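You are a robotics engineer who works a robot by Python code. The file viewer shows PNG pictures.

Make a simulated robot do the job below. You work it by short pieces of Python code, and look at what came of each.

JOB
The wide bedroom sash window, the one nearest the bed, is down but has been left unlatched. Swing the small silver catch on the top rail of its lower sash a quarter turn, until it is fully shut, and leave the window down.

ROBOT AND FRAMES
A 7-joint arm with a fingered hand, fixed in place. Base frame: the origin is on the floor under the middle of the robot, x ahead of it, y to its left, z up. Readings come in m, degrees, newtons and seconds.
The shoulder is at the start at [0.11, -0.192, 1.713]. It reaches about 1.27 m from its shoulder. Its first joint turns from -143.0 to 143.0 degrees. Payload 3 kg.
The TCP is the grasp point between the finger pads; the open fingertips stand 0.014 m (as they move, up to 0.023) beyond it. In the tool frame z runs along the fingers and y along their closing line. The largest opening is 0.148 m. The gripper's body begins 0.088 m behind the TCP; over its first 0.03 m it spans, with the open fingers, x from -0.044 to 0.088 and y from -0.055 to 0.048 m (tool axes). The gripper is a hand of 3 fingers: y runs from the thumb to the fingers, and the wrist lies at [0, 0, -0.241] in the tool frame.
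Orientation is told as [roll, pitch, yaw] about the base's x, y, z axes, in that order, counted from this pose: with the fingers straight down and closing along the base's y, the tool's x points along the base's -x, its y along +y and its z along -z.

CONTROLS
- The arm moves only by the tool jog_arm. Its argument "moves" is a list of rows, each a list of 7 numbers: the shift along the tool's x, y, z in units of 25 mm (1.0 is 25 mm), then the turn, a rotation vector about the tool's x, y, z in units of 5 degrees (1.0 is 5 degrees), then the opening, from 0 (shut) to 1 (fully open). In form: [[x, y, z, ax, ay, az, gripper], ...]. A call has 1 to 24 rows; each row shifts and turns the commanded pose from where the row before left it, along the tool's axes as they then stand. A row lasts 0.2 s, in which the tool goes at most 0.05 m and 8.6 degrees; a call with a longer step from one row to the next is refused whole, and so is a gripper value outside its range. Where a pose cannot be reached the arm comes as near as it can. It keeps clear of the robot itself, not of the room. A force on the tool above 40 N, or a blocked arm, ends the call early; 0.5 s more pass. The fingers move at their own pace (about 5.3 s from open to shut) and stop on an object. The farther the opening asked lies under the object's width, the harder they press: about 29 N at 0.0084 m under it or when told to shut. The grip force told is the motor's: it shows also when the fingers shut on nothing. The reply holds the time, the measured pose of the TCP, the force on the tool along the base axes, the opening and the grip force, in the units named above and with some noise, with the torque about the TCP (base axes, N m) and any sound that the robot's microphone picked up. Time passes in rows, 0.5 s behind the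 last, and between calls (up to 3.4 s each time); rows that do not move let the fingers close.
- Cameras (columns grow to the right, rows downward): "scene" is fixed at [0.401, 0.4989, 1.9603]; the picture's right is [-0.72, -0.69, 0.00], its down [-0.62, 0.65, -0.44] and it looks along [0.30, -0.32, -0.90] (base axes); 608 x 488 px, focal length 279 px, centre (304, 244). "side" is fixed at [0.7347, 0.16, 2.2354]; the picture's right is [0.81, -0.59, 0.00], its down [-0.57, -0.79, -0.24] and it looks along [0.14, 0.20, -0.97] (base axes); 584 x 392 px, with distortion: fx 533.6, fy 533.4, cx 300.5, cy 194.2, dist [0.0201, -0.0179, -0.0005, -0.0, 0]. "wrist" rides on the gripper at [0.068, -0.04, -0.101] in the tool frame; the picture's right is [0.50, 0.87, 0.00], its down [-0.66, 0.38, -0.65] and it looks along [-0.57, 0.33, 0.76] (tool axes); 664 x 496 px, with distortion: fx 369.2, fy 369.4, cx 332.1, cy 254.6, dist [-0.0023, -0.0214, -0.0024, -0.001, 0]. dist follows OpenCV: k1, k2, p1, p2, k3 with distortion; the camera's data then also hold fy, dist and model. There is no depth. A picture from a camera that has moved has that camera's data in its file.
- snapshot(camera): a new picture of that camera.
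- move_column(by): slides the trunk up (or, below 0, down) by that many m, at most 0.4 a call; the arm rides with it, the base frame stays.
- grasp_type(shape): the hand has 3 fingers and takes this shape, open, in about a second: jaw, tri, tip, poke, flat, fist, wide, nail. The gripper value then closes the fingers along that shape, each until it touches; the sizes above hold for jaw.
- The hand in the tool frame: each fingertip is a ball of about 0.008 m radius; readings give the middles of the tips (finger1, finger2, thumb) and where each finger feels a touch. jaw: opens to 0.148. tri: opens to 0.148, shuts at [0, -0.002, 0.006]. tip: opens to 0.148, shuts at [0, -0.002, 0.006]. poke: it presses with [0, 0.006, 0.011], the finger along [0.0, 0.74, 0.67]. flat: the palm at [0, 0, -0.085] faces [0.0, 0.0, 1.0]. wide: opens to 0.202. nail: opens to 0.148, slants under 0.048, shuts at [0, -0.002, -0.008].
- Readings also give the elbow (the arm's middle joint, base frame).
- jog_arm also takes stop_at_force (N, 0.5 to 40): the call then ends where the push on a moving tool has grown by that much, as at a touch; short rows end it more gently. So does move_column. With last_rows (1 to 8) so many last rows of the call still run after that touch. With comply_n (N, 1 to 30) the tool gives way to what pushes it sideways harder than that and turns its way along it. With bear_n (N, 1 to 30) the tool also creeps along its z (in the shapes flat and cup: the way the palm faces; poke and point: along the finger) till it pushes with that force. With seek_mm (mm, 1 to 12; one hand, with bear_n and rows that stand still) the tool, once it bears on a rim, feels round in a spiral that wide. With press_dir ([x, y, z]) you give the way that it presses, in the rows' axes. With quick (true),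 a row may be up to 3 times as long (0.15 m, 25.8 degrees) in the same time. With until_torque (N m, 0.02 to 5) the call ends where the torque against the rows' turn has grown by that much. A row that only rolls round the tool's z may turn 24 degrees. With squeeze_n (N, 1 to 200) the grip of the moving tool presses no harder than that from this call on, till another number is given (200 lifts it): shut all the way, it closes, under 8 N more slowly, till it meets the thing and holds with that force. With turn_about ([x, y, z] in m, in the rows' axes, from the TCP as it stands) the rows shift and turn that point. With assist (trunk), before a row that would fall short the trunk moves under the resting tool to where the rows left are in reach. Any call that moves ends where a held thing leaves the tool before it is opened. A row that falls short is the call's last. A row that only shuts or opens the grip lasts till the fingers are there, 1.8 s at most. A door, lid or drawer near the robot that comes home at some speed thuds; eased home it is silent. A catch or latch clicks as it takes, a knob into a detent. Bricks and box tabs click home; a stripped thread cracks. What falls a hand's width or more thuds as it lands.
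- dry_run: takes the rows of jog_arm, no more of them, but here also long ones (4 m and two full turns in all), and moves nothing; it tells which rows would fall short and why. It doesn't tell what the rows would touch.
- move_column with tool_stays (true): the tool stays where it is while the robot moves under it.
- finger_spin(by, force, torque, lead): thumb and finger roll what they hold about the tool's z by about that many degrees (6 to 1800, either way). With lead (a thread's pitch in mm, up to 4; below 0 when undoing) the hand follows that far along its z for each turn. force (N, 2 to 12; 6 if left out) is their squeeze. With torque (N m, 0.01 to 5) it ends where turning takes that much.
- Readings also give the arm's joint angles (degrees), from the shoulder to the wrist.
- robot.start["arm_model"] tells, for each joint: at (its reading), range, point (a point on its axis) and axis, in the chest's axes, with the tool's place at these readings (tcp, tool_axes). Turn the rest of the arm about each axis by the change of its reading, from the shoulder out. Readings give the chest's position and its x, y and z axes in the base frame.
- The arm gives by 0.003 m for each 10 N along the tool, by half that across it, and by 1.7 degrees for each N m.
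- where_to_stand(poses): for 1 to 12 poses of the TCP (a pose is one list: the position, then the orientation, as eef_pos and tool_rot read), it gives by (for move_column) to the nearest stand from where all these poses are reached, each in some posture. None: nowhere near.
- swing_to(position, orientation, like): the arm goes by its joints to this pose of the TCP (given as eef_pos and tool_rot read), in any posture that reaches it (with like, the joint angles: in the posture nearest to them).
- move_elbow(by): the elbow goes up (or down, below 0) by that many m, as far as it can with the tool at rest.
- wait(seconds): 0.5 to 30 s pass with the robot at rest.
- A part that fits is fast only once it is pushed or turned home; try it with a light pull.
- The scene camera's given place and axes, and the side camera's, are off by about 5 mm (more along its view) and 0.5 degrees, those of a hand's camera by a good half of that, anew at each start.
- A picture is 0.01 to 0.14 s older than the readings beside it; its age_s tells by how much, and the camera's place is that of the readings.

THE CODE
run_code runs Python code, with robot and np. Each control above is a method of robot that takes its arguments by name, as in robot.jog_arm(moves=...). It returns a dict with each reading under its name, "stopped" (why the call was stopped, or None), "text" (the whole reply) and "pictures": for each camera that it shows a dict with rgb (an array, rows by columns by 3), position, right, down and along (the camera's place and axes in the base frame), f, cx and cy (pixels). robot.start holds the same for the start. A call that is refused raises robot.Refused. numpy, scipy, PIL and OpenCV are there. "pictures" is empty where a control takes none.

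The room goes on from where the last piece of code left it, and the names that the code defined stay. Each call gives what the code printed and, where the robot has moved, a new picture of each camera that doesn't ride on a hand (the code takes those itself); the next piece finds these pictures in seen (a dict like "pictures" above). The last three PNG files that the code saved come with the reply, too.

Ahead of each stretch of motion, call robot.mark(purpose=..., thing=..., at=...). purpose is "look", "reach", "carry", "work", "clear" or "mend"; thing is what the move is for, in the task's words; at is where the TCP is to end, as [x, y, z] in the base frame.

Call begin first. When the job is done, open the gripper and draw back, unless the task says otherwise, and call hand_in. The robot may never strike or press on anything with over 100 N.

Request:
begin()

```text
The code runs in /workdir/runs/start0.
t: 0.0
eef_pos: [0.7659, 0.0256, 1.1375]
tool_rot: [0.1, 0.0, 0.1]
wrist_force: [1.1, 0.5, 0.0]
ft_torque: [0.0, 0.0, 0.03]
finger_gap: 0.1481
gripper_force: 0.1
shape: jaw
fingertips: [[0.0702, 0.0412, 0.0059], [-0.0711, 0.0414, 0.0066], [-0.0003, -0.0821, 0.0058]]
joint angles: [-59.0, 14.3, 35.3, 15.1, 51.6, -39.4, -63.0]
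elbow: [0.531, -0.0896, 1.3858]
trunk travel left (down, up): [-0.831, 0.059]
chest position: [0.004, -0.0015, 1.6282]
chest axes: [[1.0, 0.0, -0.0018], [0.0, 1.0, 0.0007], [0.0018, -0.0007, 1.0]]
at 0 s; pictures: scene, side
```

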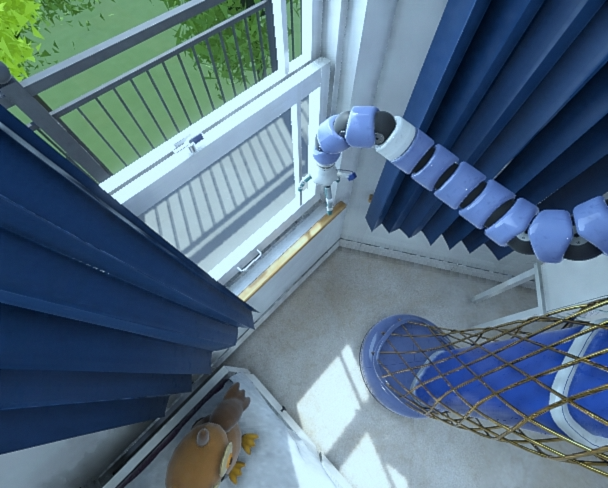

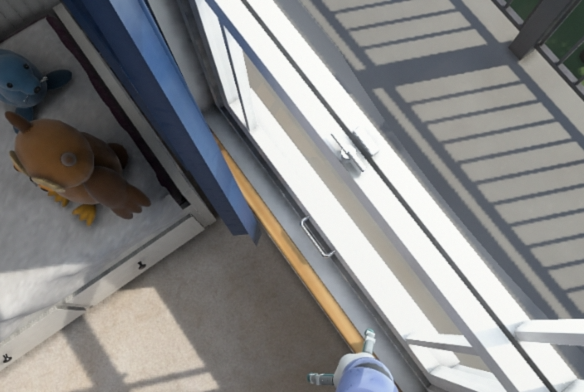

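```python
from PIL import Image
import cv2
print(robot.start.keys())
print(robot.start['arm_model'])
P={}
for c in ['scene','side','wrist']:
    r=robot.snapshot(camera=c)
    p=r['pictures'][c]; P[c]=p
    print(c,{k:v for k,v in p.items() if k!='rgb'})
def crop(p,x0,y0,x1,y1,s,name):
    im=Image.fromarray(p['rgb']).crop((x0,y0,x1,y1)).resize(((x1-x0)*s,(y1-y0)*s),Image.BICUBIC); im.save(name)
crop(P['scene'],160,115,220,175,14,'a.png')
crop(P['side'],315,110,395,190,11,'b.png')
Image.fromarray(P['wrist']['rgb']).save('c.png')
```

```text
dict_keys(['stopped', 'text', 't', 'eef_pos', 'tool_rot', 'wrist_force', 'ft_torque', 'finger_gap', 'gripper_force', 'shape', 'fingertips', 'joint angles', 'elbow', 'trunk travel left (down, up)', 'chest position', 'chest axes', 'pictures', 'arm_model'])
{'at': [-58.96, 14.3, 35.35, 15.09, 51.64, -39.36, -63.0], 'range': [[-141.0, 141.0], [-24.0, 37.0], [-36.0, 36.0], [-17.0, 37.0], [-164.0, 164.0], [-39.0, 39.0], [-172.0, 172.0]], 'point': [[0.107, -0.1909, 0.0854], [0.1371, -0.1416, -0.1465], [0.2275, -0.0811, -0.2522], [0.5317, -0.0901, -0.2399], [0.5941, -0.0583, -0.2023], [0.7619, 0.0271, -0.247], [0.7621, 0.0271, -0.307]], 'axis': [[0.0018, -0.0007, -1.0], [2.5705, -1.5467, 0.0056], [-0.7529, -1.2561, -1.3621], [-0.1968, -2.8822, 2.7666], [0.7849, 0.4004, 0.4729], [1.3614, -2.6733, 0.0037], [0.0027, 0.0, -1.0]], 'slides': [False, False, False, False, False, False, False], 'tcp': [0.7626, 0.0271, -0.4877], 'tool_axes': [[-1.0, 0.0002, -0.0027], [0.0002, 1.0, 0.0], [0.0027, 0.0, -1.0]]}
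scene {'position': array([0.401 , 0.4989, 1.9603]), 'right': array([-0.7201, -0.6939,  0.    ]), 'down': array([-0.624 ,  0.6475, -0.4375]), 'along': array([ 0.3036, -0.315 , -0.8992]), 'f': 279.1, 'cx': 304.0, 'cy': 244.0, 'age_s': 0.029}
side {'position': array([0.7347, 0.16  , 2.2354]), 'right': array([ 0.8094, -0.5872,  0.    ]), 'down': array([-0.5695, -0.785 , -0.2437]), 'along': array([ 0.1431,  0.1973, -0.9699]), 'f': 533.6, 'cx': 300.5, 'cy': 194.2, 'fy': 533.4, 'dist': array([ 0.0201, -0.0179, -0.0005, -0.    ,  0.    ]), 'model': 'radial', 'age_s': 0.039}
wrist {'position': array([ 0.6978, -0.0128,  1.2397]), 'right': array([-0.5009,  0.8654,  0.0014]), 'down': array([0.655 , 0.378 , 0.6542]), 'along': array([ 0.5657,  0.3287, -0.7563]), 'f': 369.2, 'cx': 332.1, 'cy': 254.6, 'fy': 369.4, 'dist': array([-0.0023, -0.0214, -0.0024, -0.001 ,  0.    ]), 'model': 'radial', 'age_s': 0.052}
at 0 s; pictures: a.png, b.png, c.png
```

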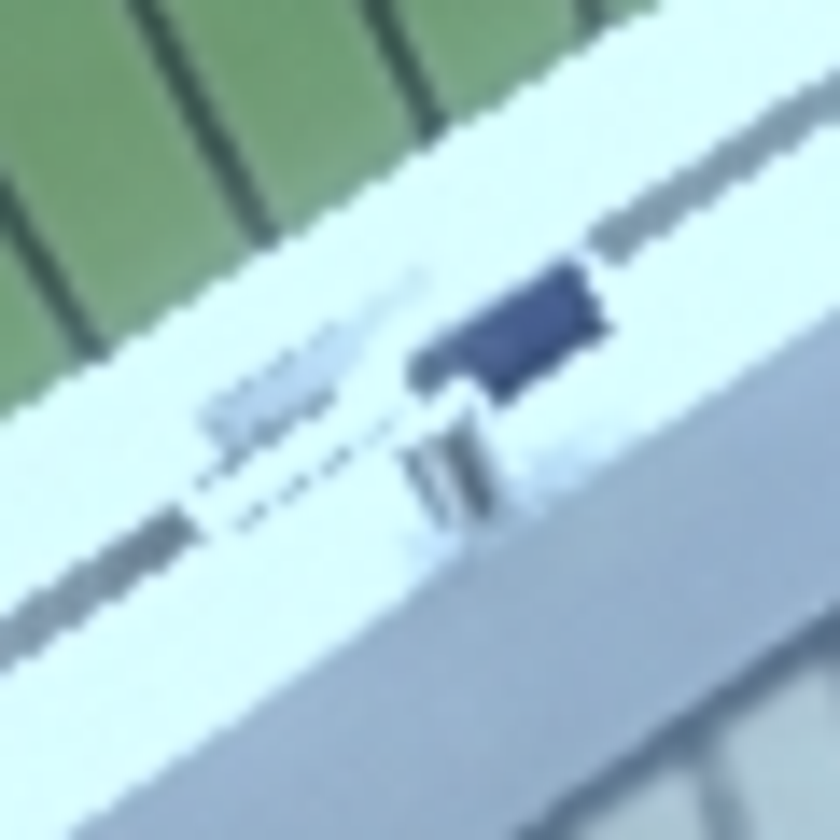

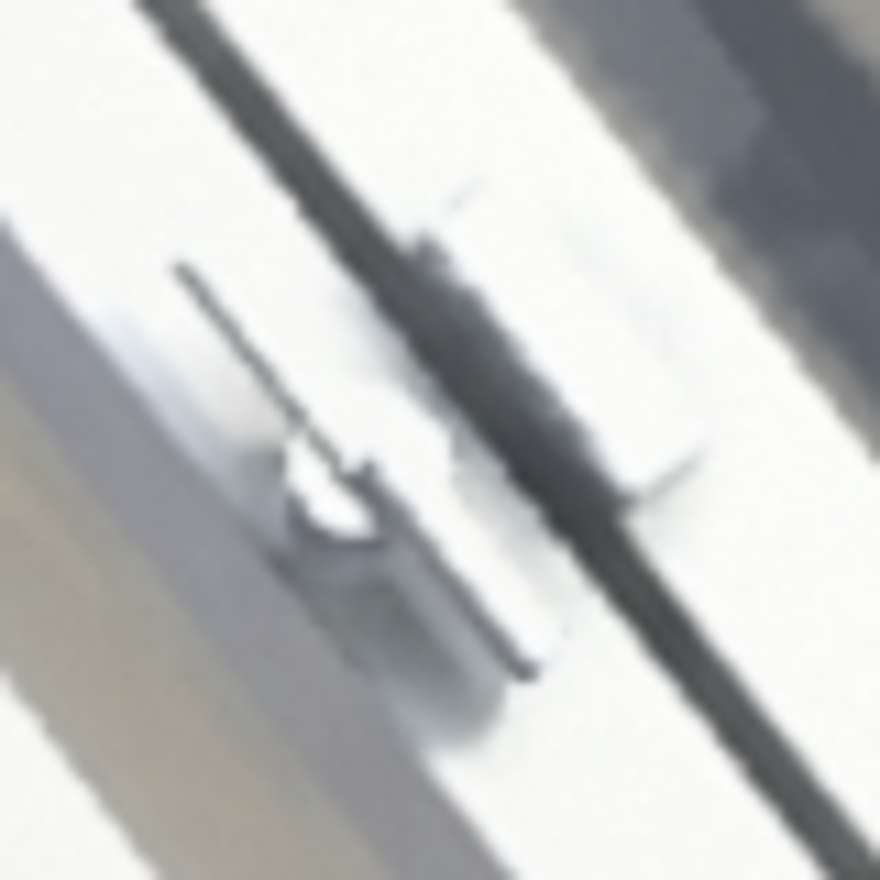

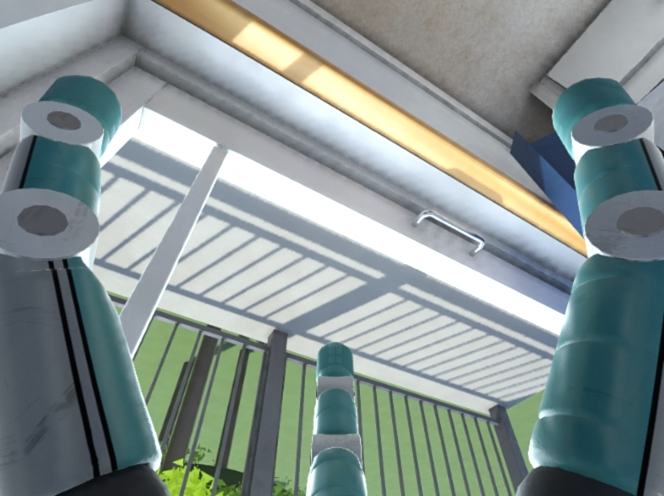

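```python
def ray(p,u,v):
    fx=p['f']; fy=p.get('fy',fx)
    K=np.array([[fx,0,p['cx']],[0,fy,p['cy']],[0,0,1]])
    d=np.array(p.get('dist',np.zeros(5)),float)
    x,y=cv2.undistortPoints(np.array([[[u,v]]],float),K,d)[0,0]
    r=np.array(p['right'])*x+np.array(p['down'])*y+np.array(p['along'])
    return np.array(p['position']),r/np.linalg.norm(r)
def proj(p,X):
    fx=p['f']; fy=p.get('fy',fx)
    K=np.array([[fx,0,p['cx']],[0,fy,p['cy']],[0,0,1]])
    d=np.array(p.get('dist',np.zeros(5)),float)
    X=np.atleast_2d(X)-np.array(p['position'])
    C=np.stack([X@np.array(p['right']),X@np.array(p['down']),X@np.array(p['along'])],1)
    return cv2.projectPoints(C,np.zeros(3),np.zeros(3),K,d)[0][:,0]
def tri(rs):
    A=np.zeros((3,3));b=np.zeros(3)
    for o,d in rs:
        M=np.eye(3)-np.outer(d,d);A+=M;b+=M@o
    X=np.linalg.solve(A,b)
    return X,[np.linalg.norm(np.cross(X-o,d)) for o,d in rs]
def atz(p,u,v,z):
    o,d=ray(p,u,v); return o+d*(z-o[2])/d[2]
np.set_printoptions(precision=4,suppress=True)
print(tri([ray(P['scene'],160+440/14,115+420/14),ray(P['side'],315+370/11,110+460/11)]))
print(tri([ray(P['scene'],160+570/14,115+260/14),ray(P['side'],315+545/11,110+660/11)]))
print(tri([ray(P['scene'],160+220/14,115+520/14),ray(P['side'],315+200/11,110+250/11)]))
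# average frames to reduce noise
A={}
for c in ['scene','side']:
    A[c]=np.mean([robot.snapshot(camera=c)['pictures'][c]['rgb'].astype(float) for i in range(8)],0)
def cropg(img,x0,y0,x1,y1,s,name,g=3):
    a=(np.clip(img/255,0,1)**g*255).astype(np.uint8)
    Image.fromarray(a).crop((x0,y0,x1,y1)).resize(((x1-x0)*s,(y1-y0)*s),Image.LANCZOS).save(name)
cropg(A['side'],315,110,395,190,11,'b.png',4)
cropg(A['scene'],0,0,400,340,3,'a.png',1.3)
cropg(A['side'],100,0,584,392,2,'c.png',1.3)
```

```text
(array([0.9444, 0.3249, 1.4666]), [np.float64(0.0026328743593444864), np.float64(0.002632874359344574)])
(array([0.9456, 0.289 , 1.476 ]), [np.float64(0.00035641699953719447), np.float64(0.0003564169995374001)])
(array([0.9438, 0.3639, 1.4723]), [np.float64(0.00014389722893309577), np.float64(0.00014389722893300106)])
at 0 s; pictures: b.png, a.png, c.png
```

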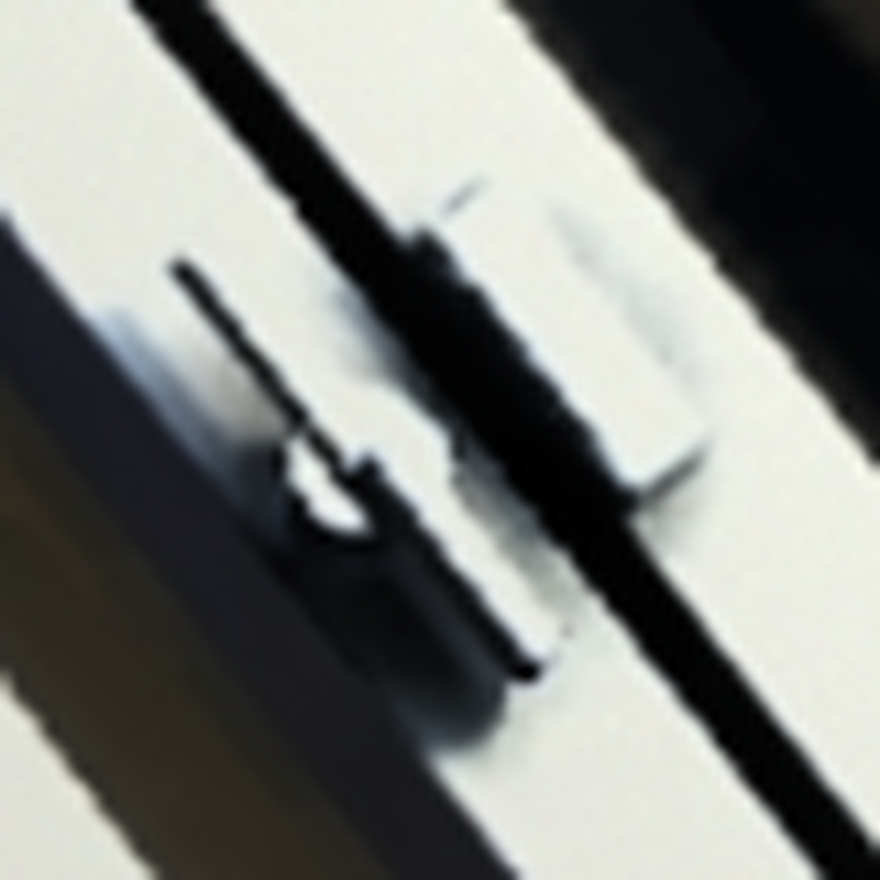

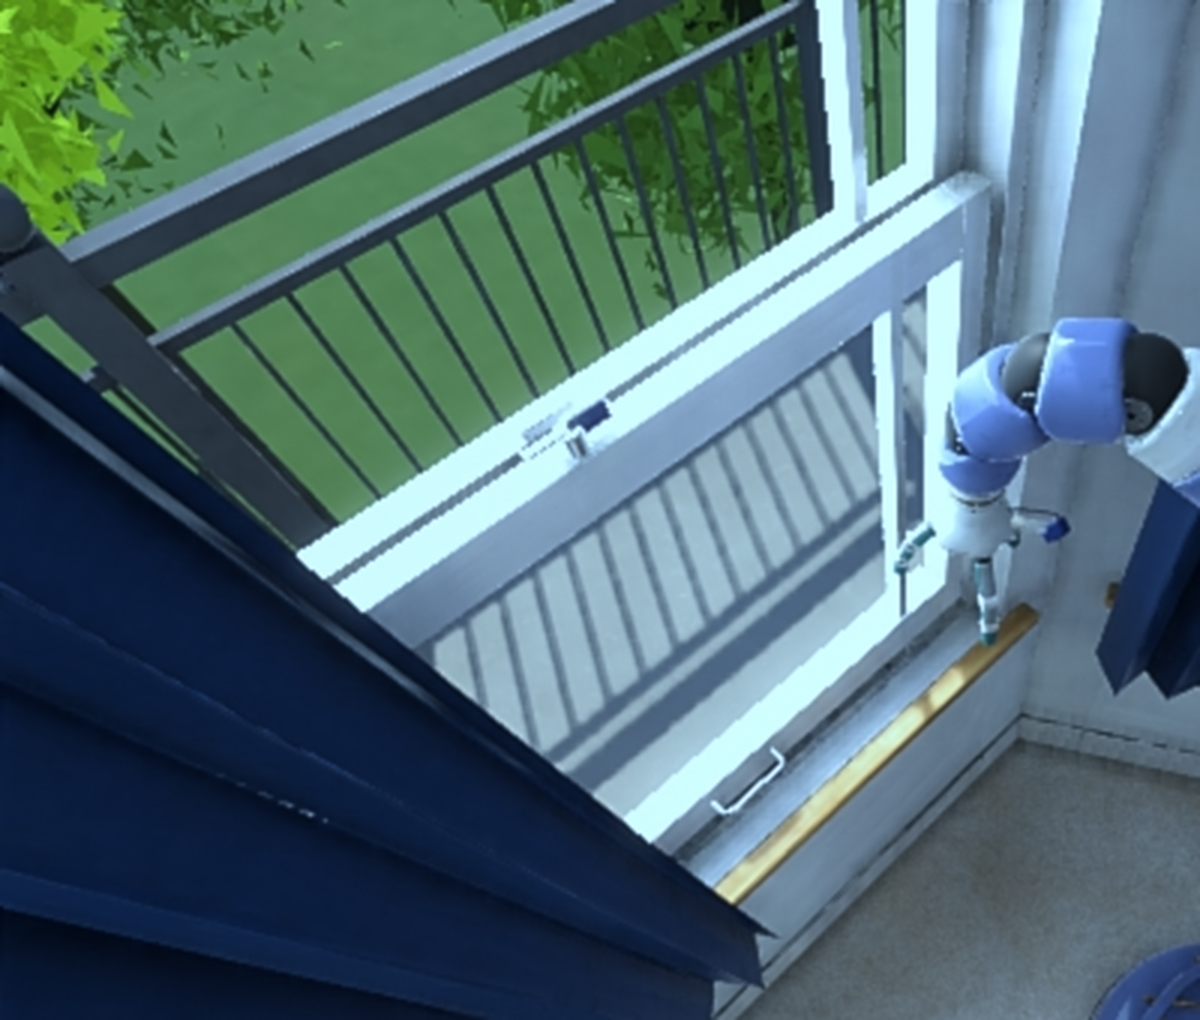

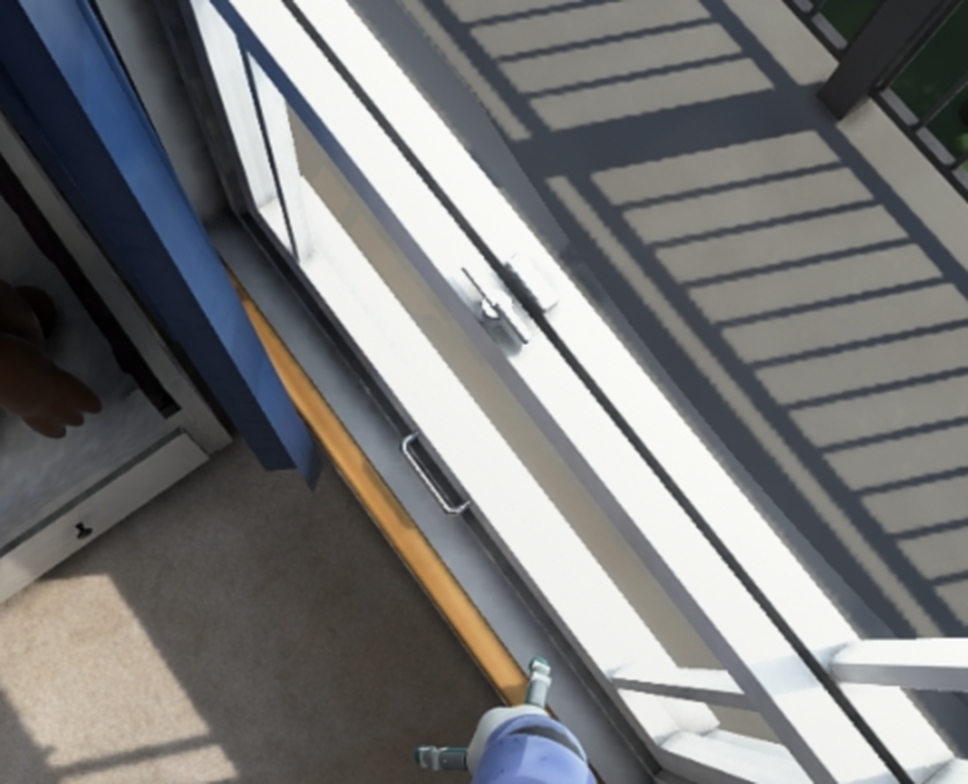

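```python
def plane(p,a,b):
    o,d1=ray(p,*a);_,d2=ray(p,*b);n=np.cross(d1,d2);n/=np.linalg.norm(n);return n,n@o
def line(l1,l2):
    out=[]
    for y in (0.1,0.325,0.55):
        M=np.array([l1[0],l2[0],[0,1,0]]);out.append(np.linalg.solve(M,[l1[1],l2[1],y]))
    return np.array(out)
def edgefit(img,a,b,mode,w=4,skip=None):
    g=img.mean(2);a=np.array(a,float);b=np.array(b,float);t=(b-a)/np.linalg.norm(b-a);n=np.array([-t[1],t[0]])
    from scipy.ndimage import map_coordinates
    pts=[]
    for s in np.linspace(0,1,80):
        q=a+(b-a)*s;ks=np.linspace(-w,w,81);Q=q+ks[:,None]*n
        v=map_coordinates(g,[Q[:,1],Q[:,0]],order=3)
        if mode=='dark':k=ks[np.argmin(v)]
        elif mode=='up':k=ks[np.argmax(np.gradient(v))]
        else:k=ks[np.argmin(np.gradient(v))]
        pts.append(q+k*n)
    pts=np.array(pts,np.float32);vx,vy,x0,y0=cv2.fitLine(pts,cv2.DIST_L1,0,0.01,0.01)[:,0]
    L=np.linalg.norm(b-a)/2
    return (x0-vx*L,y0-vy*L),(x0+vx*L,y0+vy*L)
sc=lambda x,y:(x/3-.33,y/3-.33); sd=lambda x,y:(100+x/2-.25,y/2-.25)
g1=edgefit(A['scene'],sc(335,580),sc(925,187),'dark',3); g2=edgefit(A['side'],sd(290,5),sd(900,765),'dark')
print('gap',line(plane(P['scene'],*g1),plane(P['side'],*g2)))
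g1=edgefit(A['scene'],sc(368,610),sc(940,215),'down',3); g2=edgefit(A['side'],sd(240,10),sd(830,770),'down')
print('front',line(plane(P['scene'],*g1),plane(P['side'],*g2)))
g1=edgefit(A['scene'],sc(300,551),sc(830,211),'up',3); g2=edgefit(A['side'],sd(362,5),sd(855,632),'up')
print('back',line(plane(P['scene'],*g1),plane(P['side'],*g2)))
for z in (1.45,1.47,1.48):
    print(z,[atz(P['side'],315+x/11-.45,110+y/11-.45,z) for x,y in [(435,230),(485,180),(705,440),(635,490)]])
from scipy.spatial.transform import Rotation as Rot
R0=np.diag([-1.,1,-1])
def Rof(rpy): return Rot.from_euler('xyz',rpy,degrees=True).as_matrix()@R0
def rpyof(R): return Rot.from_matrix(R@R0.T).as_euler('xyz',degrees=True)
for pit in (0,-20,-35,-50,-70,-90):
  for yaw in (-90,-45,0,45,90):
    R=Rot.from_euler('y',pit,degrees=True).as_matrix()@Rof([0,0,yaw])
    try:
        r=robot.where_to_stand(poses=[[0.944,0.30,1.48,*rpyof(R)]])
        print(pit,yaw,r['text'])
    except Exception as e: print(e)
```

```text
gap [[0.9629 0.1    1.4632]
 [0.965  0.325  1.4581]
 [0.967  0.55   1.4529]]
front [[0.928  0.1    1.4568]
 [0.9288 0.325  1.4534]
 [0.9296 0.55   1.4499]]
back [[1.002  0.1    1.4665]
 [1.0039 0.325  1.4619]
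 [1.0058 0.55   1.4574]]
1.45 [array([0.9788, 0.3538, 1.45  ]), array([0.9891, 0.3556, 1.45  ]), array([0.9904, 0.3064, 1.45  ]), array([0.9779, 0.3064, 1.45  ])]
1.47 [array([0.9726, 0.3488, 1.47  ]), array([0.9826, 0.3506, 1.47  ]), array([0.9839, 0.3027, 1.47  ]), array([0.9717, 0.3026, 1.47  ])]
1.48 [array([0.9694, 0.3464, 1.48  ]), array([0.9794, 0.3481, 1.48  ]), array([0.9807, 0.3008, 1.48  ]), array([0.9686, 0.3008, 1.48  ])]
0 -90 by: None
0 -45 by: None
0 0 by: None
0 45 by: None
0 90 by: None
-20 -90 by: None
-20 -45 by: None
-20 0 by: None
-20 45 by: None
-20 90 by: None
-35 -90 by: 0.0
-35 -45 by: 0.0
-35 0 by: 0.0
-35 45 by: 0.0
-35 90 by: 0.0
-50 -90 by: 0.0
-50 -45 by: 0.0
-50 0 by: 0.0
-50 45 by: 0.0
-50 90 by: 0.0
-70 -90 by: 0.0
-70 -45 by: 0.0
-70 0 by: 0.0
-70 45 by: 0.0
-70 90 by: 0.0
-90 -90 by: 0.0
-90 -45 by: 0.0
solution.py:74: UserWarning: Gimbal lock detected. Setting third angle to zero since it is not possible to uniquely determine all angles.
-90 0 by: 0.0
-90 45 by: 0.0
-90 90 by: 0.0
at 0 s; pictures: scene, side
```

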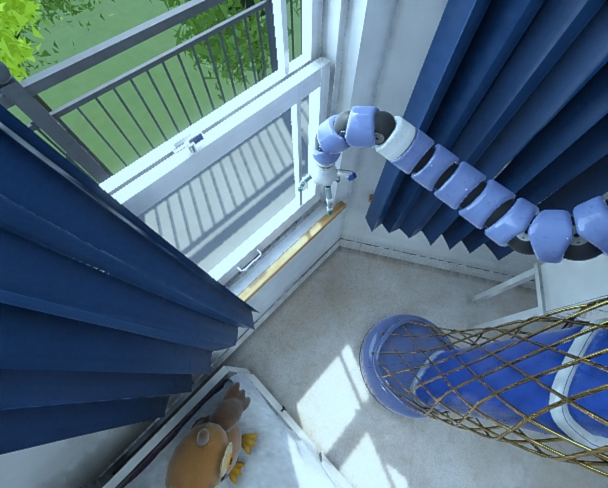

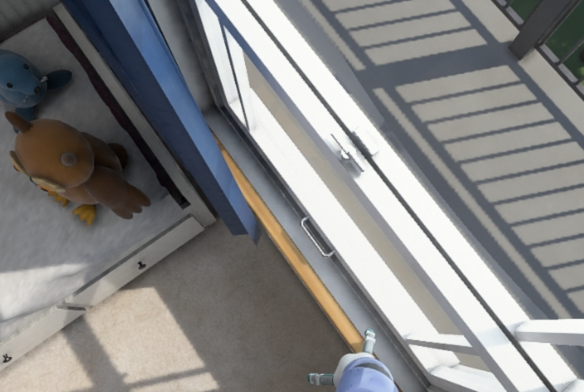

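```python
from scipy.spatial.transform import Slerp
print('wall',atz(P['scene'],340,246,0),atz(P['scene'],520,284,0))
print('left curtain corner',tri([ray(P['scene'],254,328),ray(P['side'],233,235)]))
def rows_for(p0,Ra,poses,g=1.0):
    rows=[];p=np.array(p0,float);R=Ra
    for q,Q in poses:
        d=R.T@(np.array(q)-p)/0.025; w=Rot.from_matrix(R.T@Q).as_rotvec(degrees=True)/5
        rows.append([*map(float,d),*map(float,w),g]);p=np.array(q);R=Q
    return rows
def Rt(t,yaw): return Rot.from_euler('z',yaw,degrees=True).as_matrix()@Rot.from_euler('y',-t,degrees=True).as_matrix()@Rof([0,0,90])
p0=np.array(robot.start['eef_pos']);Ra=Rof(robot.start['tool_rot'])
def bez(cs,s):
    cs=[np.array(c,float) for c in cs]
    while len(cs)>1: cs=[a*(1-s)+b*s for a,b in zip(cs[:-1],cs[1:])]
    return cs[0]
def path(cs,Ra,Rb,n):
    sl=Slerp([0,1],Rot.from_matrix([Ra,Rb]));out=[]
    for i in range(1,n+1):
        u=i/n;s=0.4*u+0.6*(3*u*u-2*u**3);s=min(s,1)
        out.append((bez(cs,s),sl(s).as_matrix()))
    return out
for yaw in (0,10):
    Rb=Rt(48,yaw)
    print(Rb, Rb@np.array([0,.74,.67]), Rb@np.array([0.068,-0.04,-0.101]))
    ps=path([p0,[0.78,0.12,1.35],[0.82,0.24,1.52],[0.90,0.28,1.525]],Ra,Rb,20)
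    ps+=[([0.955,0.293,1.51],Rb),([0.955,0.293,1.47],Rb),([0.91,0.315,1.47],Rb),([0.86,0.28,1.53],Rb)]
    rows=rows_for(p0,Ra,ps)
    print(np.linalg.norm(np.array(rows)[:20,:3],axis=1).max()*25,np.linalg.norm(np.array(rows)[:,3:6],axis=1).max()*5)
    print(robot.dry_run(moves=rows)['text'])
```

```text
wall [ 0.8491 -0.3698  0.    ] [-0.2983 -1.0484  0.    ]
left curtain corner (array([0.7275, 0.5074, 0.5972]), [np.float64(0.004008184435785469), np.float64(0.004008184435785612)])
[[-0.     -0.6691  0.7431]
 [-1.      0.      0.    ]
 [-0.     -0.7431 -0.6691]] [ 0.0028  0.     -0.9982] [-0.0483 -0.068   0.0973]
37.156725757451106 6.450995272593984
would fall short: row 1, 2, 3, 4, 5, 6, 7, 8, 9, 10, 11, 12, 13 (row 1: joint 3, 6 at its end (1 is at the shoulder); short by 0.006 m and 1.0 degrees; another posture of the arm reaches the last pose; with assist the robot looks for a place from which the rows are in reach)
fingertips at the last pose, as now bent (base frame): [[0.837, 0.21, 1.496], [0.837, 0.352, 1.496], [0.919, 0.281, 1.587]]
[[ 0.1736 -0.659   0.7319]
 [-0.9848 -0.1162  0.129 ]
 [-0.     -0.7431 -0.6691]] [ 0.0027  0.0005 -0.9982] [-0.0358 -0.0754  0.0973]
37.15672575745111 7.005523843041005
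would fall short: row 1, 2, 3, 4, 5, 6, 7, 8, 9, 10, 11, 12, 13, 14 (row 1: joint 3, 6 at its end (1 is at the shoulder); short by 0.006 m and 1.0 degrees; another posture of the arm reaches the last pose; with assist the robot looks for a place from which the rows are in reach)
fingertips at the last pose, as now bent (base frame): [[0.85, 0.207, 1.495], [0.825, 0.347, 1.495], [0.919, 0.291, 1.587]]
at 0 s; pictures: scene, side
```

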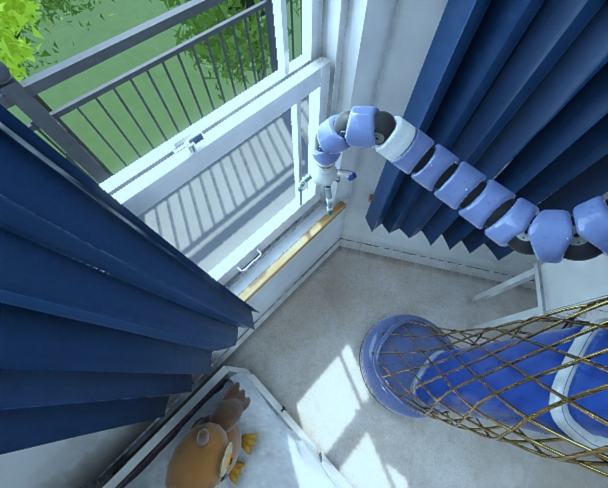

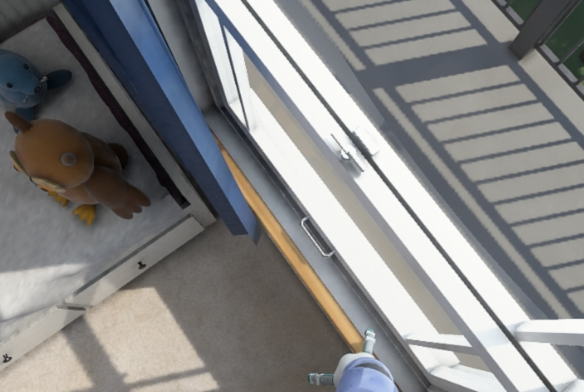

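```python
def Rtt(t,roll,yaw=0): return Rot.from_euler('z',yaw,degrees=True).as_matrix()@Rot.from_euler('y',-t,degrees=True).as_matrix()@Rof([0,0,roll])
def path1(k,T=50,Y=8,n=22,end=[0.90,0.28,1.52]):
    out=[]
    for i in range(1,n+1):
        u=i/n;s=0.3*u+0.7*(3*u*u-2*u**3)
        st=1-(1-s)**k
        out.append((bez([p0,[0.84,0.10,1.25],[0.82,0.23,1.50],end],s),Rtt(T*st,90*s,Y*s)))
    return out
for k in (1.5,2,3):
    ps=path1(k);Rb=ps[-1][1]
    ps+=[([0.955,0.293,1.47],Rb),([0.91,0.315,1.47],Rb)]
    rows=rows_for(p0,Ra,ps)
    print(k,np.linalg.norm(np.array(rows)[:20,:3],axis=1).max()*25,np.linalg.norm(np.array(rows)[:,3:6],axis=1).max()*5)
    print(robot.dry_run(moves=rows)['text'])
```

```text
1.5 34.888294559502945 6.8298853727670625
every row is in reach
fingertips at the last pose, as now bent (base frame): [[0.898, 0.242, 1.435], [0.879, 0.383, 1.435], [0.967, 0.324, 1.529]]
2 34.88829455950295 6.880713676574535
every row is in reach
fingertips at the last pose, as now bent (base frame): [[0.898, 0.242, 1.435], [0.878, 0.383, 1.435], [0.967, 0.324, 1.529]]
3 34.888294559502945 6.974700182015545
every row is in reach
fingertips at the last pose, as now bent (base frame): [[0.898, 0.242, 1.435], [0.879, 0.383, 1.435], [0.967, 0.324, 1.529]]
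at 0 s; pictures: scene, side
```

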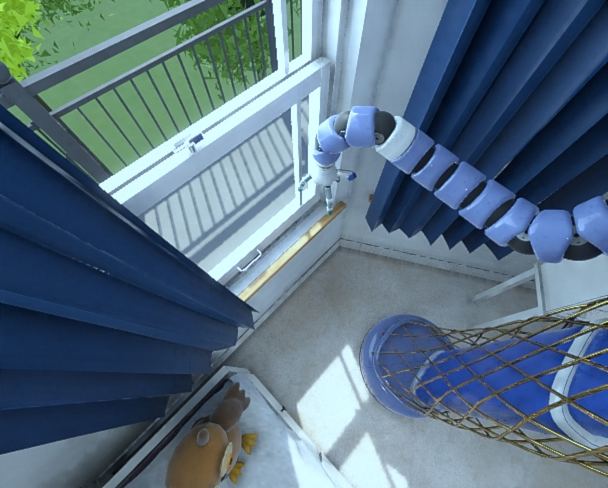

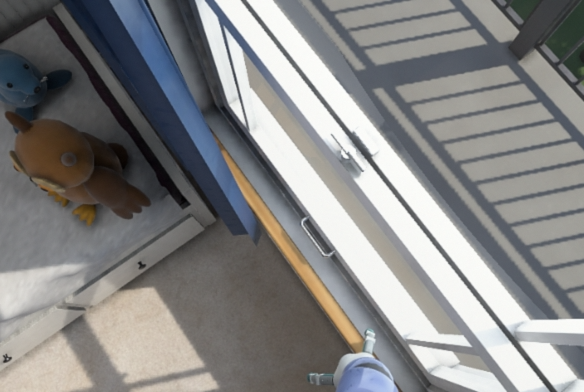

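```python
robot.mark(purpose='reach',thing='small silver catch',at=[0.90,0.28,1.52])
r=robot.grasp_type(shape='poke');print(r['text'])
w=robot.snapshot(camera='wrist')['pictures']['wrist'];Image.fromarray(w['rgb']).save('c.png')
```

```text
t: 1.6
eef_pos: [0.7658, 0.0258, 1.1379]
tool_rot: [0.1, 0.1, 0.1]
wrist_force: [-0.3, 0.6, -0.5]
ft_torque: [0.0, 0.01, -0.01]
finger_gap: 0.0
gripper_force: 0.1
shape: poke
fingertips: [[0.0159, 0.0084, -0.0296], [-0.0157, 0.0084, -0.0303], [0.0003, 0.0041, 0.0039]]
joint angles: [-58.9, 14.3, 35.3, 15.1, 51.7, -39.4, -63.0]
elbow: [0.531, -0.0896, 1.3858]
trunk travel left (down, up): [-0.831, 0.059]
chest position: [0.004, -0.0015, 1.6282]
chest axes: [[1.0, 0.0, -0.0018], [0.0, 1.0, 0.0007], [0.0018, -0.0007, 1.0]]
at 2 s; pictures: scene, side, c.png
```

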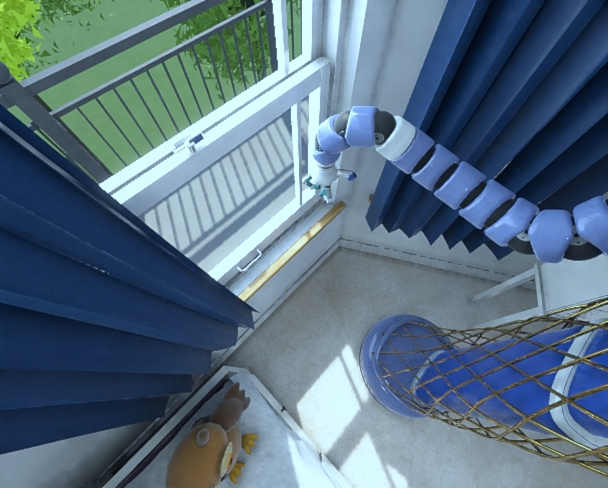

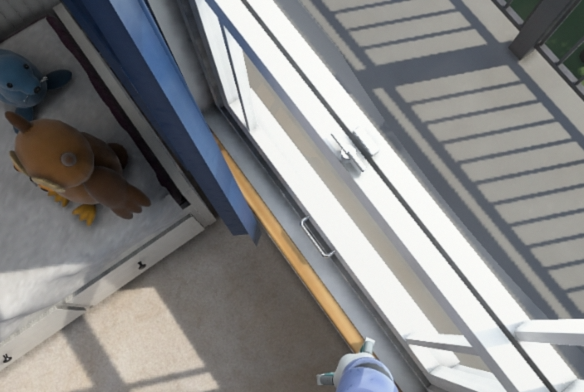

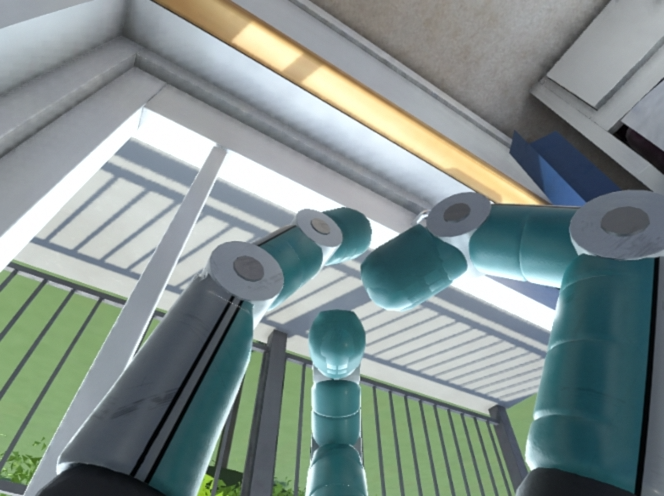

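```python
Rn=Rof(r['tool_rot']);pn=np.array(r['eef_pos'])
def toolray(u,v):
    o,d=ray(w,u,v);return Rn.T@(o-pn),Rn.T@d
def onplane(u,v,n,c,off):
    o,d=toolray(u,v);n=np.array(n);X=o+d*((c+off-n@o)/(n@d));return X-n*off
n1=np.array([0.5,-0.866,0]);c1=n1@np.array([0.0159,0.0084,0])
for off in (0.008,0.01):
    print('f1',onplane(456,213,n1,c1,off),onplane(624,222,n1,c1,off+.001),'edge',onplane(571,232,n1,c1,off+.001),onplane(427,225,n1,c1,off))
    print('th',onplane(319,227,[1,0,0],0,off),onplane(247,267,[1,0,0],0,off+.001))
print(onplane(585,480,n1,c1,0),onplane(130,480,[1,0,0],0,0))
print(proj(w,[pn+Rn@np.array(t) for t in r['fingertips']]))
crop(w,180,170,520,400,3,'c.png')
```

```text
f1 [ 0.0355  0.0197 -0.0286] [ 0.0569  0.0321 -0.0507] edge [ 0.0502  0.0282 -0.0484] [ 0.0292  0.0161 -0.0285]
th [ 0.     -0.008  -0.0114] [-0.     -0.0264 -0.0403]
f1 [ 0.0355  0.0197 -0.0311] [ 0.0562  0.0316 -0.0525] edge [ 0.0497  0.0279 -0.0503] [ 0.0294  0.0162 -0.031 ]
th [ 0.     -0.009  -0.0144] [-0.     -0.0268 -0.0423]
[ 0.0369  0.0205 -0.0848] [ 0.     -0.0338 -0.083 ]
[[384.4692 271.1815]
 [327.0114 335.3111]
 [339.4677 229.9825]]
at 2 s; pictures: c.png
```

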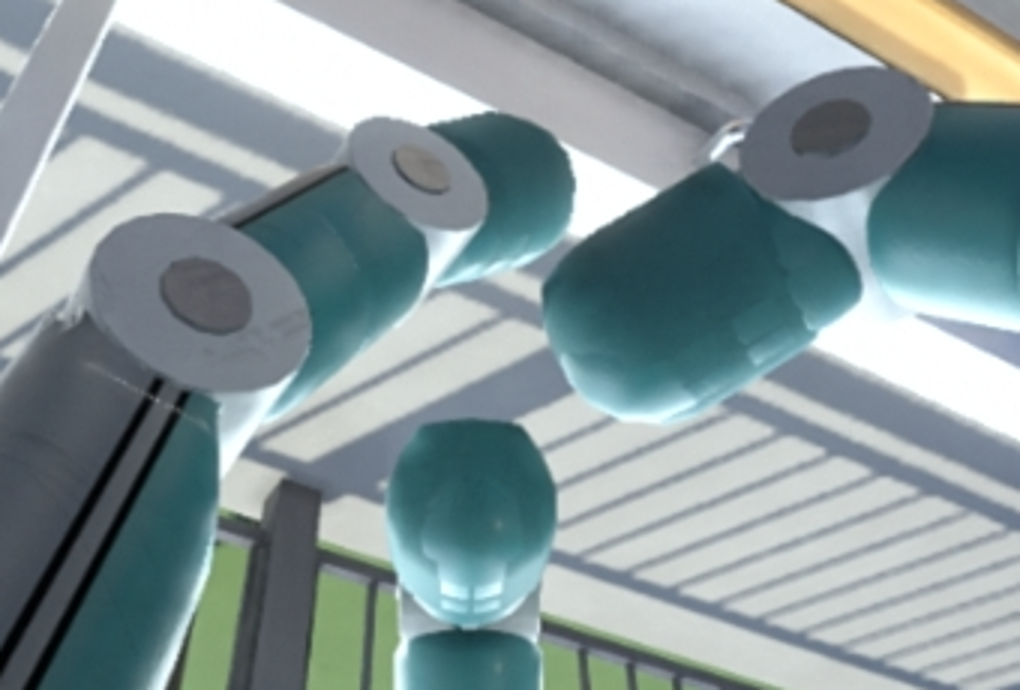

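```python
for T,Y in ((33,0),(36,0),(38,0),(40,0),(36,8)):
    ps=path1(2,T,Y,n=20,end=[0.905,0.275,1.51]);Rb=ps[-1][1]
    ps+=[([0.96,0.293,1.507],Rb),([0.96,0.293,1.475],Rb),([0.91,0.315,1.475],Rb),([0.85,0.27,1.53],Rb)]
    rows=rows_for(p0,Ra,ps)
    print(T,Y,robot.dry_run(moves=rows)['text'])
```

```text
33 0 would fall short: row 21, 22 (row 21: joint 2 at its end (1 is at the shoulder); short by 0.017 m and 0.0 degrees; another posture of the arm reaches the last pose; with assist the robot looks for a place from which the rows are in reach)
fingertips at the last pose, as now bent (base frame): [[0.826, 0.255, 1.55], [0.826, 0.286, 1.55], [0.848, 0.271, 1.524]]
36 0 would fall short: row 21 (row 21: joint 2 at its end (1 is at the shoulder); short by 0.005 m and 0.0 degrees; another posture of the arm reaches the last pose; with assist the robot looks for a place from which the rows are in reach)
fingertips at the last pose, as now bent (base frame): [[0.825, 0.255, 1.549], [0.825, 0.286, 1.549], [0.848, 0.271, 1.524]]
38 0 every row is in reach
fingertips at the last pose, as now bent (base frame): [[0.824, 0.255, 1.548], [0.824, 0.286, 1.548], [0.848, 0.271, 1.524]]
40 0 every row is in reach
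fingertips at the last pose, as now bent (base frame): [[0.823, 0.255, 1.548], [0.824, 0.286, 1.548], [0.848, 0.271, 1.524]]
36 8 every row is in reach
fingertips at the last pose, as now bent (base frame): [[0.827, 0.252, 1.549], [0.823, 0.283, 1.549], [0.848, 0.271, 1.524]]
at 2 s; pictures: scene, side
```

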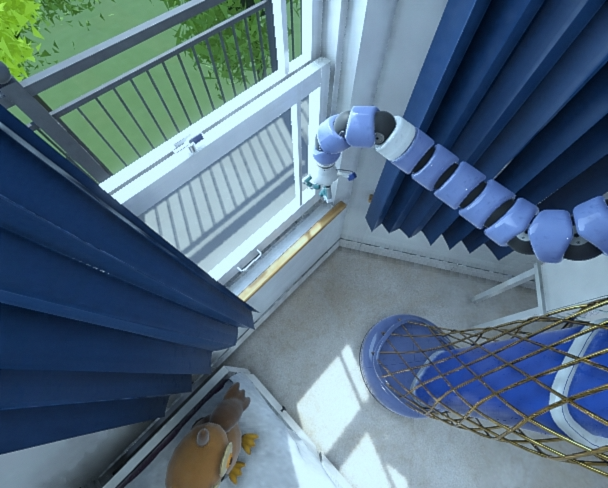

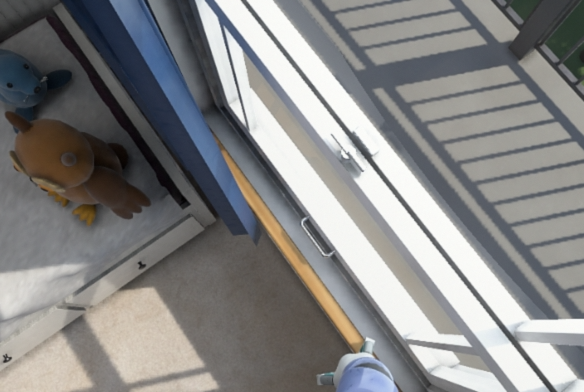

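```python
Rb=Rtt(39,90,6)
def wcam(p,R):
    q=dict(w);q['position']=np.array(p)+R@(Rn.T@(w['position']-pn))
    for k in ('right','down','along'):q[k]=R@Rn.T@w[k]
    return q
pts=np.array([[0.945,0.289,1.477],[0.945,0.325,1.47],[0.944,0.364,1.472],[0.972,0.303,1.475]])
for e in ([0.905,0.275,1.51],[0.89,0.25,1.51],[0.90,0.25,1.52],[0.93,0.28,1.52],[0.957,0.293,1.505]):
    print(e,proj(wcam(e,Rb),pts).round().tolist())
```

```text
[0.905, 0.275, 1.51] [[298.0, 169.0], [271.0, 216.0], [239.0, 260.0], [253.0, 149.0]]
[0.89, 0.25, 1.51] [[254.0, 182.0], [235.0, 224.0], [209.0, 265.0], [217.0, 163.0]]
[0.9, 0.25, 1.52] [[279.0, 194.0], [258.0, 234.0], [230.0, 272.0], [241.0, 175.0]]
[0.93, 0.28, 1.52] [[349.0, 199.0], [316.0, 242.0], [279.0, 284.0], [301.0, 177.0]]
[0.957, 0.293, 1.505] [[392.0, 234.0], [348.0, 277.0], [303.0, 320.0], [333.0, 205.0]]
at 2 s; pictures: none, as the robot has not moved
```

```python
E=[0.885,0.262,1.497]
def path2(n=20):
    out=[]
    for i in range(1,n+1):
        u=i/n;s=0.3*u+0.7*(3*u*u-2*u**3);st=1-(1-s)**2
        out.append((bez([p0,[0.83,0.10,1.25],[0.82,0.21,1.44],E],s),Rtt(39*st,90*s,6*s)))
    return out
ps=path2();rows=rows_for(p0,Ra,ps)
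print(proj(wcam(E,Rb),pts).round().tolist())
d=robot.dry_run(moves=rows)['text'];print(d)
if d.startswith('every'):
    robot.mark(purpose='reach',thing='small silver catch',at=E)
    r=robot.jog_arm(moves=rows);print(r['text'])
    cur=(np.array(E),Rb)
    W1=robot.snapshot(camera='wrist')['pictures']['wrist'];Image.fromarray(W1['rgb']).save('c.png')
    crop(W1,150,100,350,300,5,'a.png')
```

```text
[[240.0, 160.0], [221.0, 208.0], [193.0, 253.0], [199.0, 140.0]]
every row is in reach
fingertips at the last pose, as now bent (base frame): [[0.861, 0.244, 1.515], [0.857, 0.275, 1.515], [0.883, 0.263, 1.491]]
t: 6.8
eef_pos: [0.8839, 0.2618, 1.4977]
tool_rot: [-38.9, -0.3, 95.8]
wrist_force: [0.3, 0.0, 0.2]
ft_torque: [0.0, 0.01, 0.05]
finger_gap: 0.0
gripper_force: 0.1
shape: poke
fingertips: [[0.0158, 0.0084, -0.0323], [-0.0157, 0.0102, -0.0316], [-0.0004, 0.0, 0.0064]]
joint angles: [-70.2, 28.0, 23.9, 13.1, -6.9, -33.6, -165.4]
elbow: [0.4959, 0.1541, 1.578]
joints allow a turn about the tool's z of: [340.0, 0.0]
trunk travel left (down, up): [-0.831, 0.059]
chest position: [0.0023, 0.0004, 1.6258]
chest axes: [[1.0, 0.0, -0.0017], [0.0, 1.0, -0.0002], [0.0017, 0.0002, 1.0]]
at 7 s; pictures: scene, side, c.png, a.png
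```

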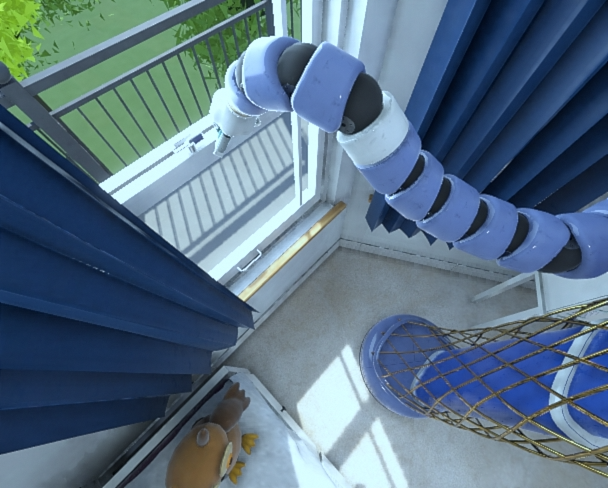

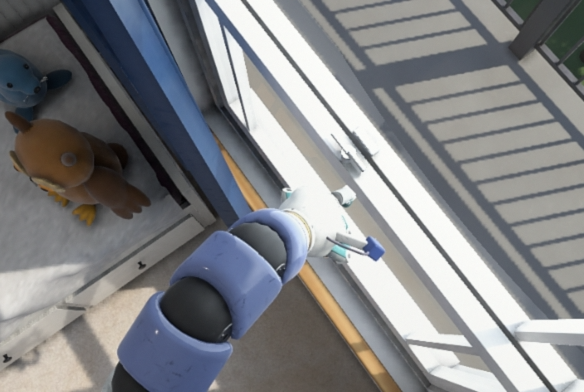

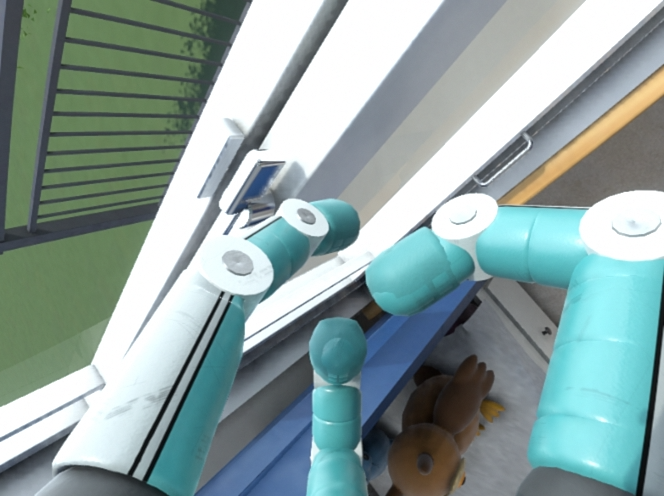

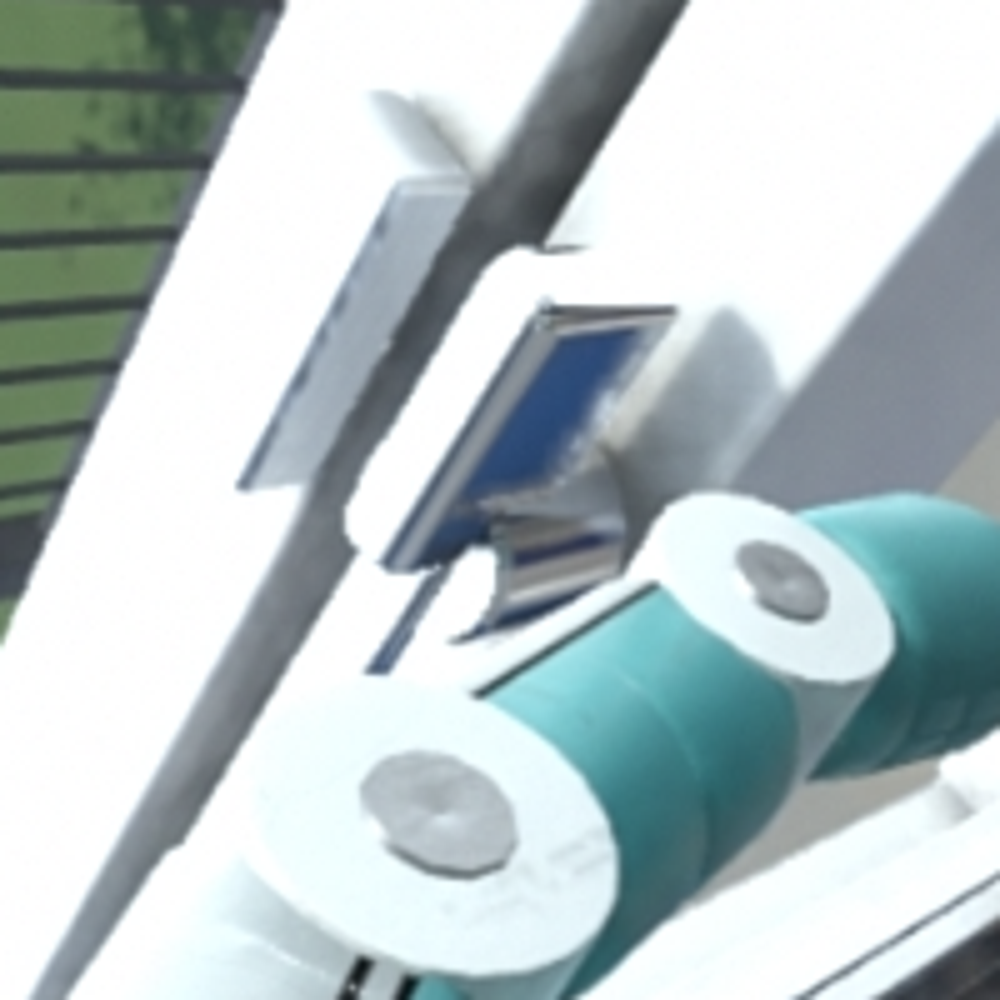

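```python
wr=lambda x,y:ray(W1,150+x/5-.5,100+y/5-.5)
sr=lambda x,y:ray(P['side'],315+x/11-.5,110+y/11-.5)
cr=lambda x,y:ray(P['scene'],160+x/14-.5,115+y/14-.5)
F={'end ft':[wr(540,305),sr(535,668),cr(570,255)],'end fb':[wr(678,308),sr(522,682),cr(612,330)],'hub ft':[wr(383,570),sr(372,458),cr(405,362)],
'k ft-':[wr(398,180),sr(632,488)],'k ft+':[wr(238,488),sr(435,230),cr(195,412)],'k bt-':[wr(370,92),sr(705,437)]}
for k,v in F.items():
    X,e=tri(v);print(k,X,np.round(e,4),'w+side',tri(v[:2])[0], 'w+scene',tri([v[0],v[2]])[0] if len(v)>2 else '')
gi=W1['rgb'].astype(float)
g=edgefit(gi,(300,193),(440,2),'down',4);print(g)
for z in (1.445,1.45,1.455):
    print(z,'front',[atz(W1,*q,z) for q in g])
    print('  back of lower',atz(W1,150+690/5-.5,100-.5,z),atz(W1,150+545/5-.5,100+243/5-.5,z))
    print('  back of upper',atz(W1,150+287/5-.5,100-.5,z),atz(W1,150+5/5-.5,100+640/5-.5,z))
for z in (1.468,1.472,1.476):
    print(z,[atz(W1,150+x/5-.5,100+y/5-.5,z) for x,y in [(540,305),(505,248),(383,570),(340,520)]])
print(W1['position'])
crop(seen['side'],280,110,400,270,6,'b.png')
Rm=Rof(r['tool_rot']);pm=np.array(r['eef_pos'])
print(proj(seen['side'],[pm+Rm@np.array(t) for t in ([0,0,.006],[0,-.011,-.012],[0,-.028,-.041],[.068,-.04,-.101])]))
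print(proj(W1,[pm+Rm@np.array(t) for t in r['fingertips']]))
```

```text
end ft [0.9439 0.2884 1.4743] [0.0052 0.0015 0.0047] w+side [0.9467 0.2922 1.4623] w+scene [0.944  0.2875 1.4742]
end fb [0.9432 0.2885 1.4579] [0.0072 0.0043 0.0043] w+side [0.9503 0.297  1.4349] w+scene [0.9408 0.2863 1.459 ]
hub ft [0.9427 0.3242 1.4761] [0.0053 0.0022 0.0041] w+side [0.9451 0.3291 1.4658] w+scene [0.9418 0.3228 1.4764]
k ft- [0.9783 0.3069 1.4492] [0.0004 0.0004] w+side [0.9783 0.3069 1.4492] w+scene 
k ft+ [0.975  0.3502 1.4614] [0.0049 0.0009 0.0045] w+side [0.9766 0.3536 1.4533] w+scene [0.9747 0.3496 1.4614]
k bt- [0.994  0.3082 1.4411] [0.0005 0.0005] w+side [0.994  0.3082 1.4411] w+scene 
((np.float64(304.13324597113046), np.float64(183.9227592257666)), (np.float64(446.9213804937133), np.float64(-5.001952341000987)))
1.445 front [array([0.9262, 0.2912, 1.445 ]), array([0.9258, 0.1902, 1.445 ])]
  back of lower [0.9608 0.2667 1.445 ] [0.9609 0.2994 1.445 ]
  back of upper [1.0074 0.3061 1.445 ] [1.0075 0.4267 1.445 ]
1.45 front [array([0.924 , 0.2879, 1.45  ]), array([0.9236, 0.1902, 1.45  ])]
  back of lower [0.9575 0.2643 1.45  ] [0.9575 0.2959 1.45  ]
  back of upper [1.0025 0.3024 1.45  ] [1.0027 0.4191 1.45  ]
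1.455 front [array([0.9218, 0.2847, 1.455 ]), array([0.9214, 0.1902, 1.455 ])]
  back of lower [0.9542 0.2618 1.455 ] [0.9542 0.2924 1.455 ]
  back of upper [0.9977 0.2986 1.455 ] [0.9979 0.4115 1.455 ]
1.468 [array([0.9425, 0.2883, 1.468 ]), array([0.949 , 0.2873, 1.468 ]), array([0.9421, 0.3272, 1.468 ]), array([0.9499, 0.3278, 1.468 ])]
1.472 [array([0.94  , 0.2854, 1.472 ]), array([0.9463, 0.2844, 1.472 ]), array([0.9395, 0.3231, 1.472 ]), array([0.9471, 0.3236, 1.472 ])]
1.476 [array([0.9374, 0.2824, 1.476 ]), array([0.9435, 0.2815, 1.476 ]), array([0.937 , 0.3189, 1.476 ]), array([0.9443, 0.3195, 1.476 ])]
[0.8567 0.19   1.6013]
[[345.1638 203.7055]
 [344.9938 201.6355]
 [344.3601 198.3988]
 [369.4603 244.4257]]
[[386.44   278.9558]
 [332.7834 340.9048]
 [329.5233 223.3619]]
at 7 s; pictures: b.png
```

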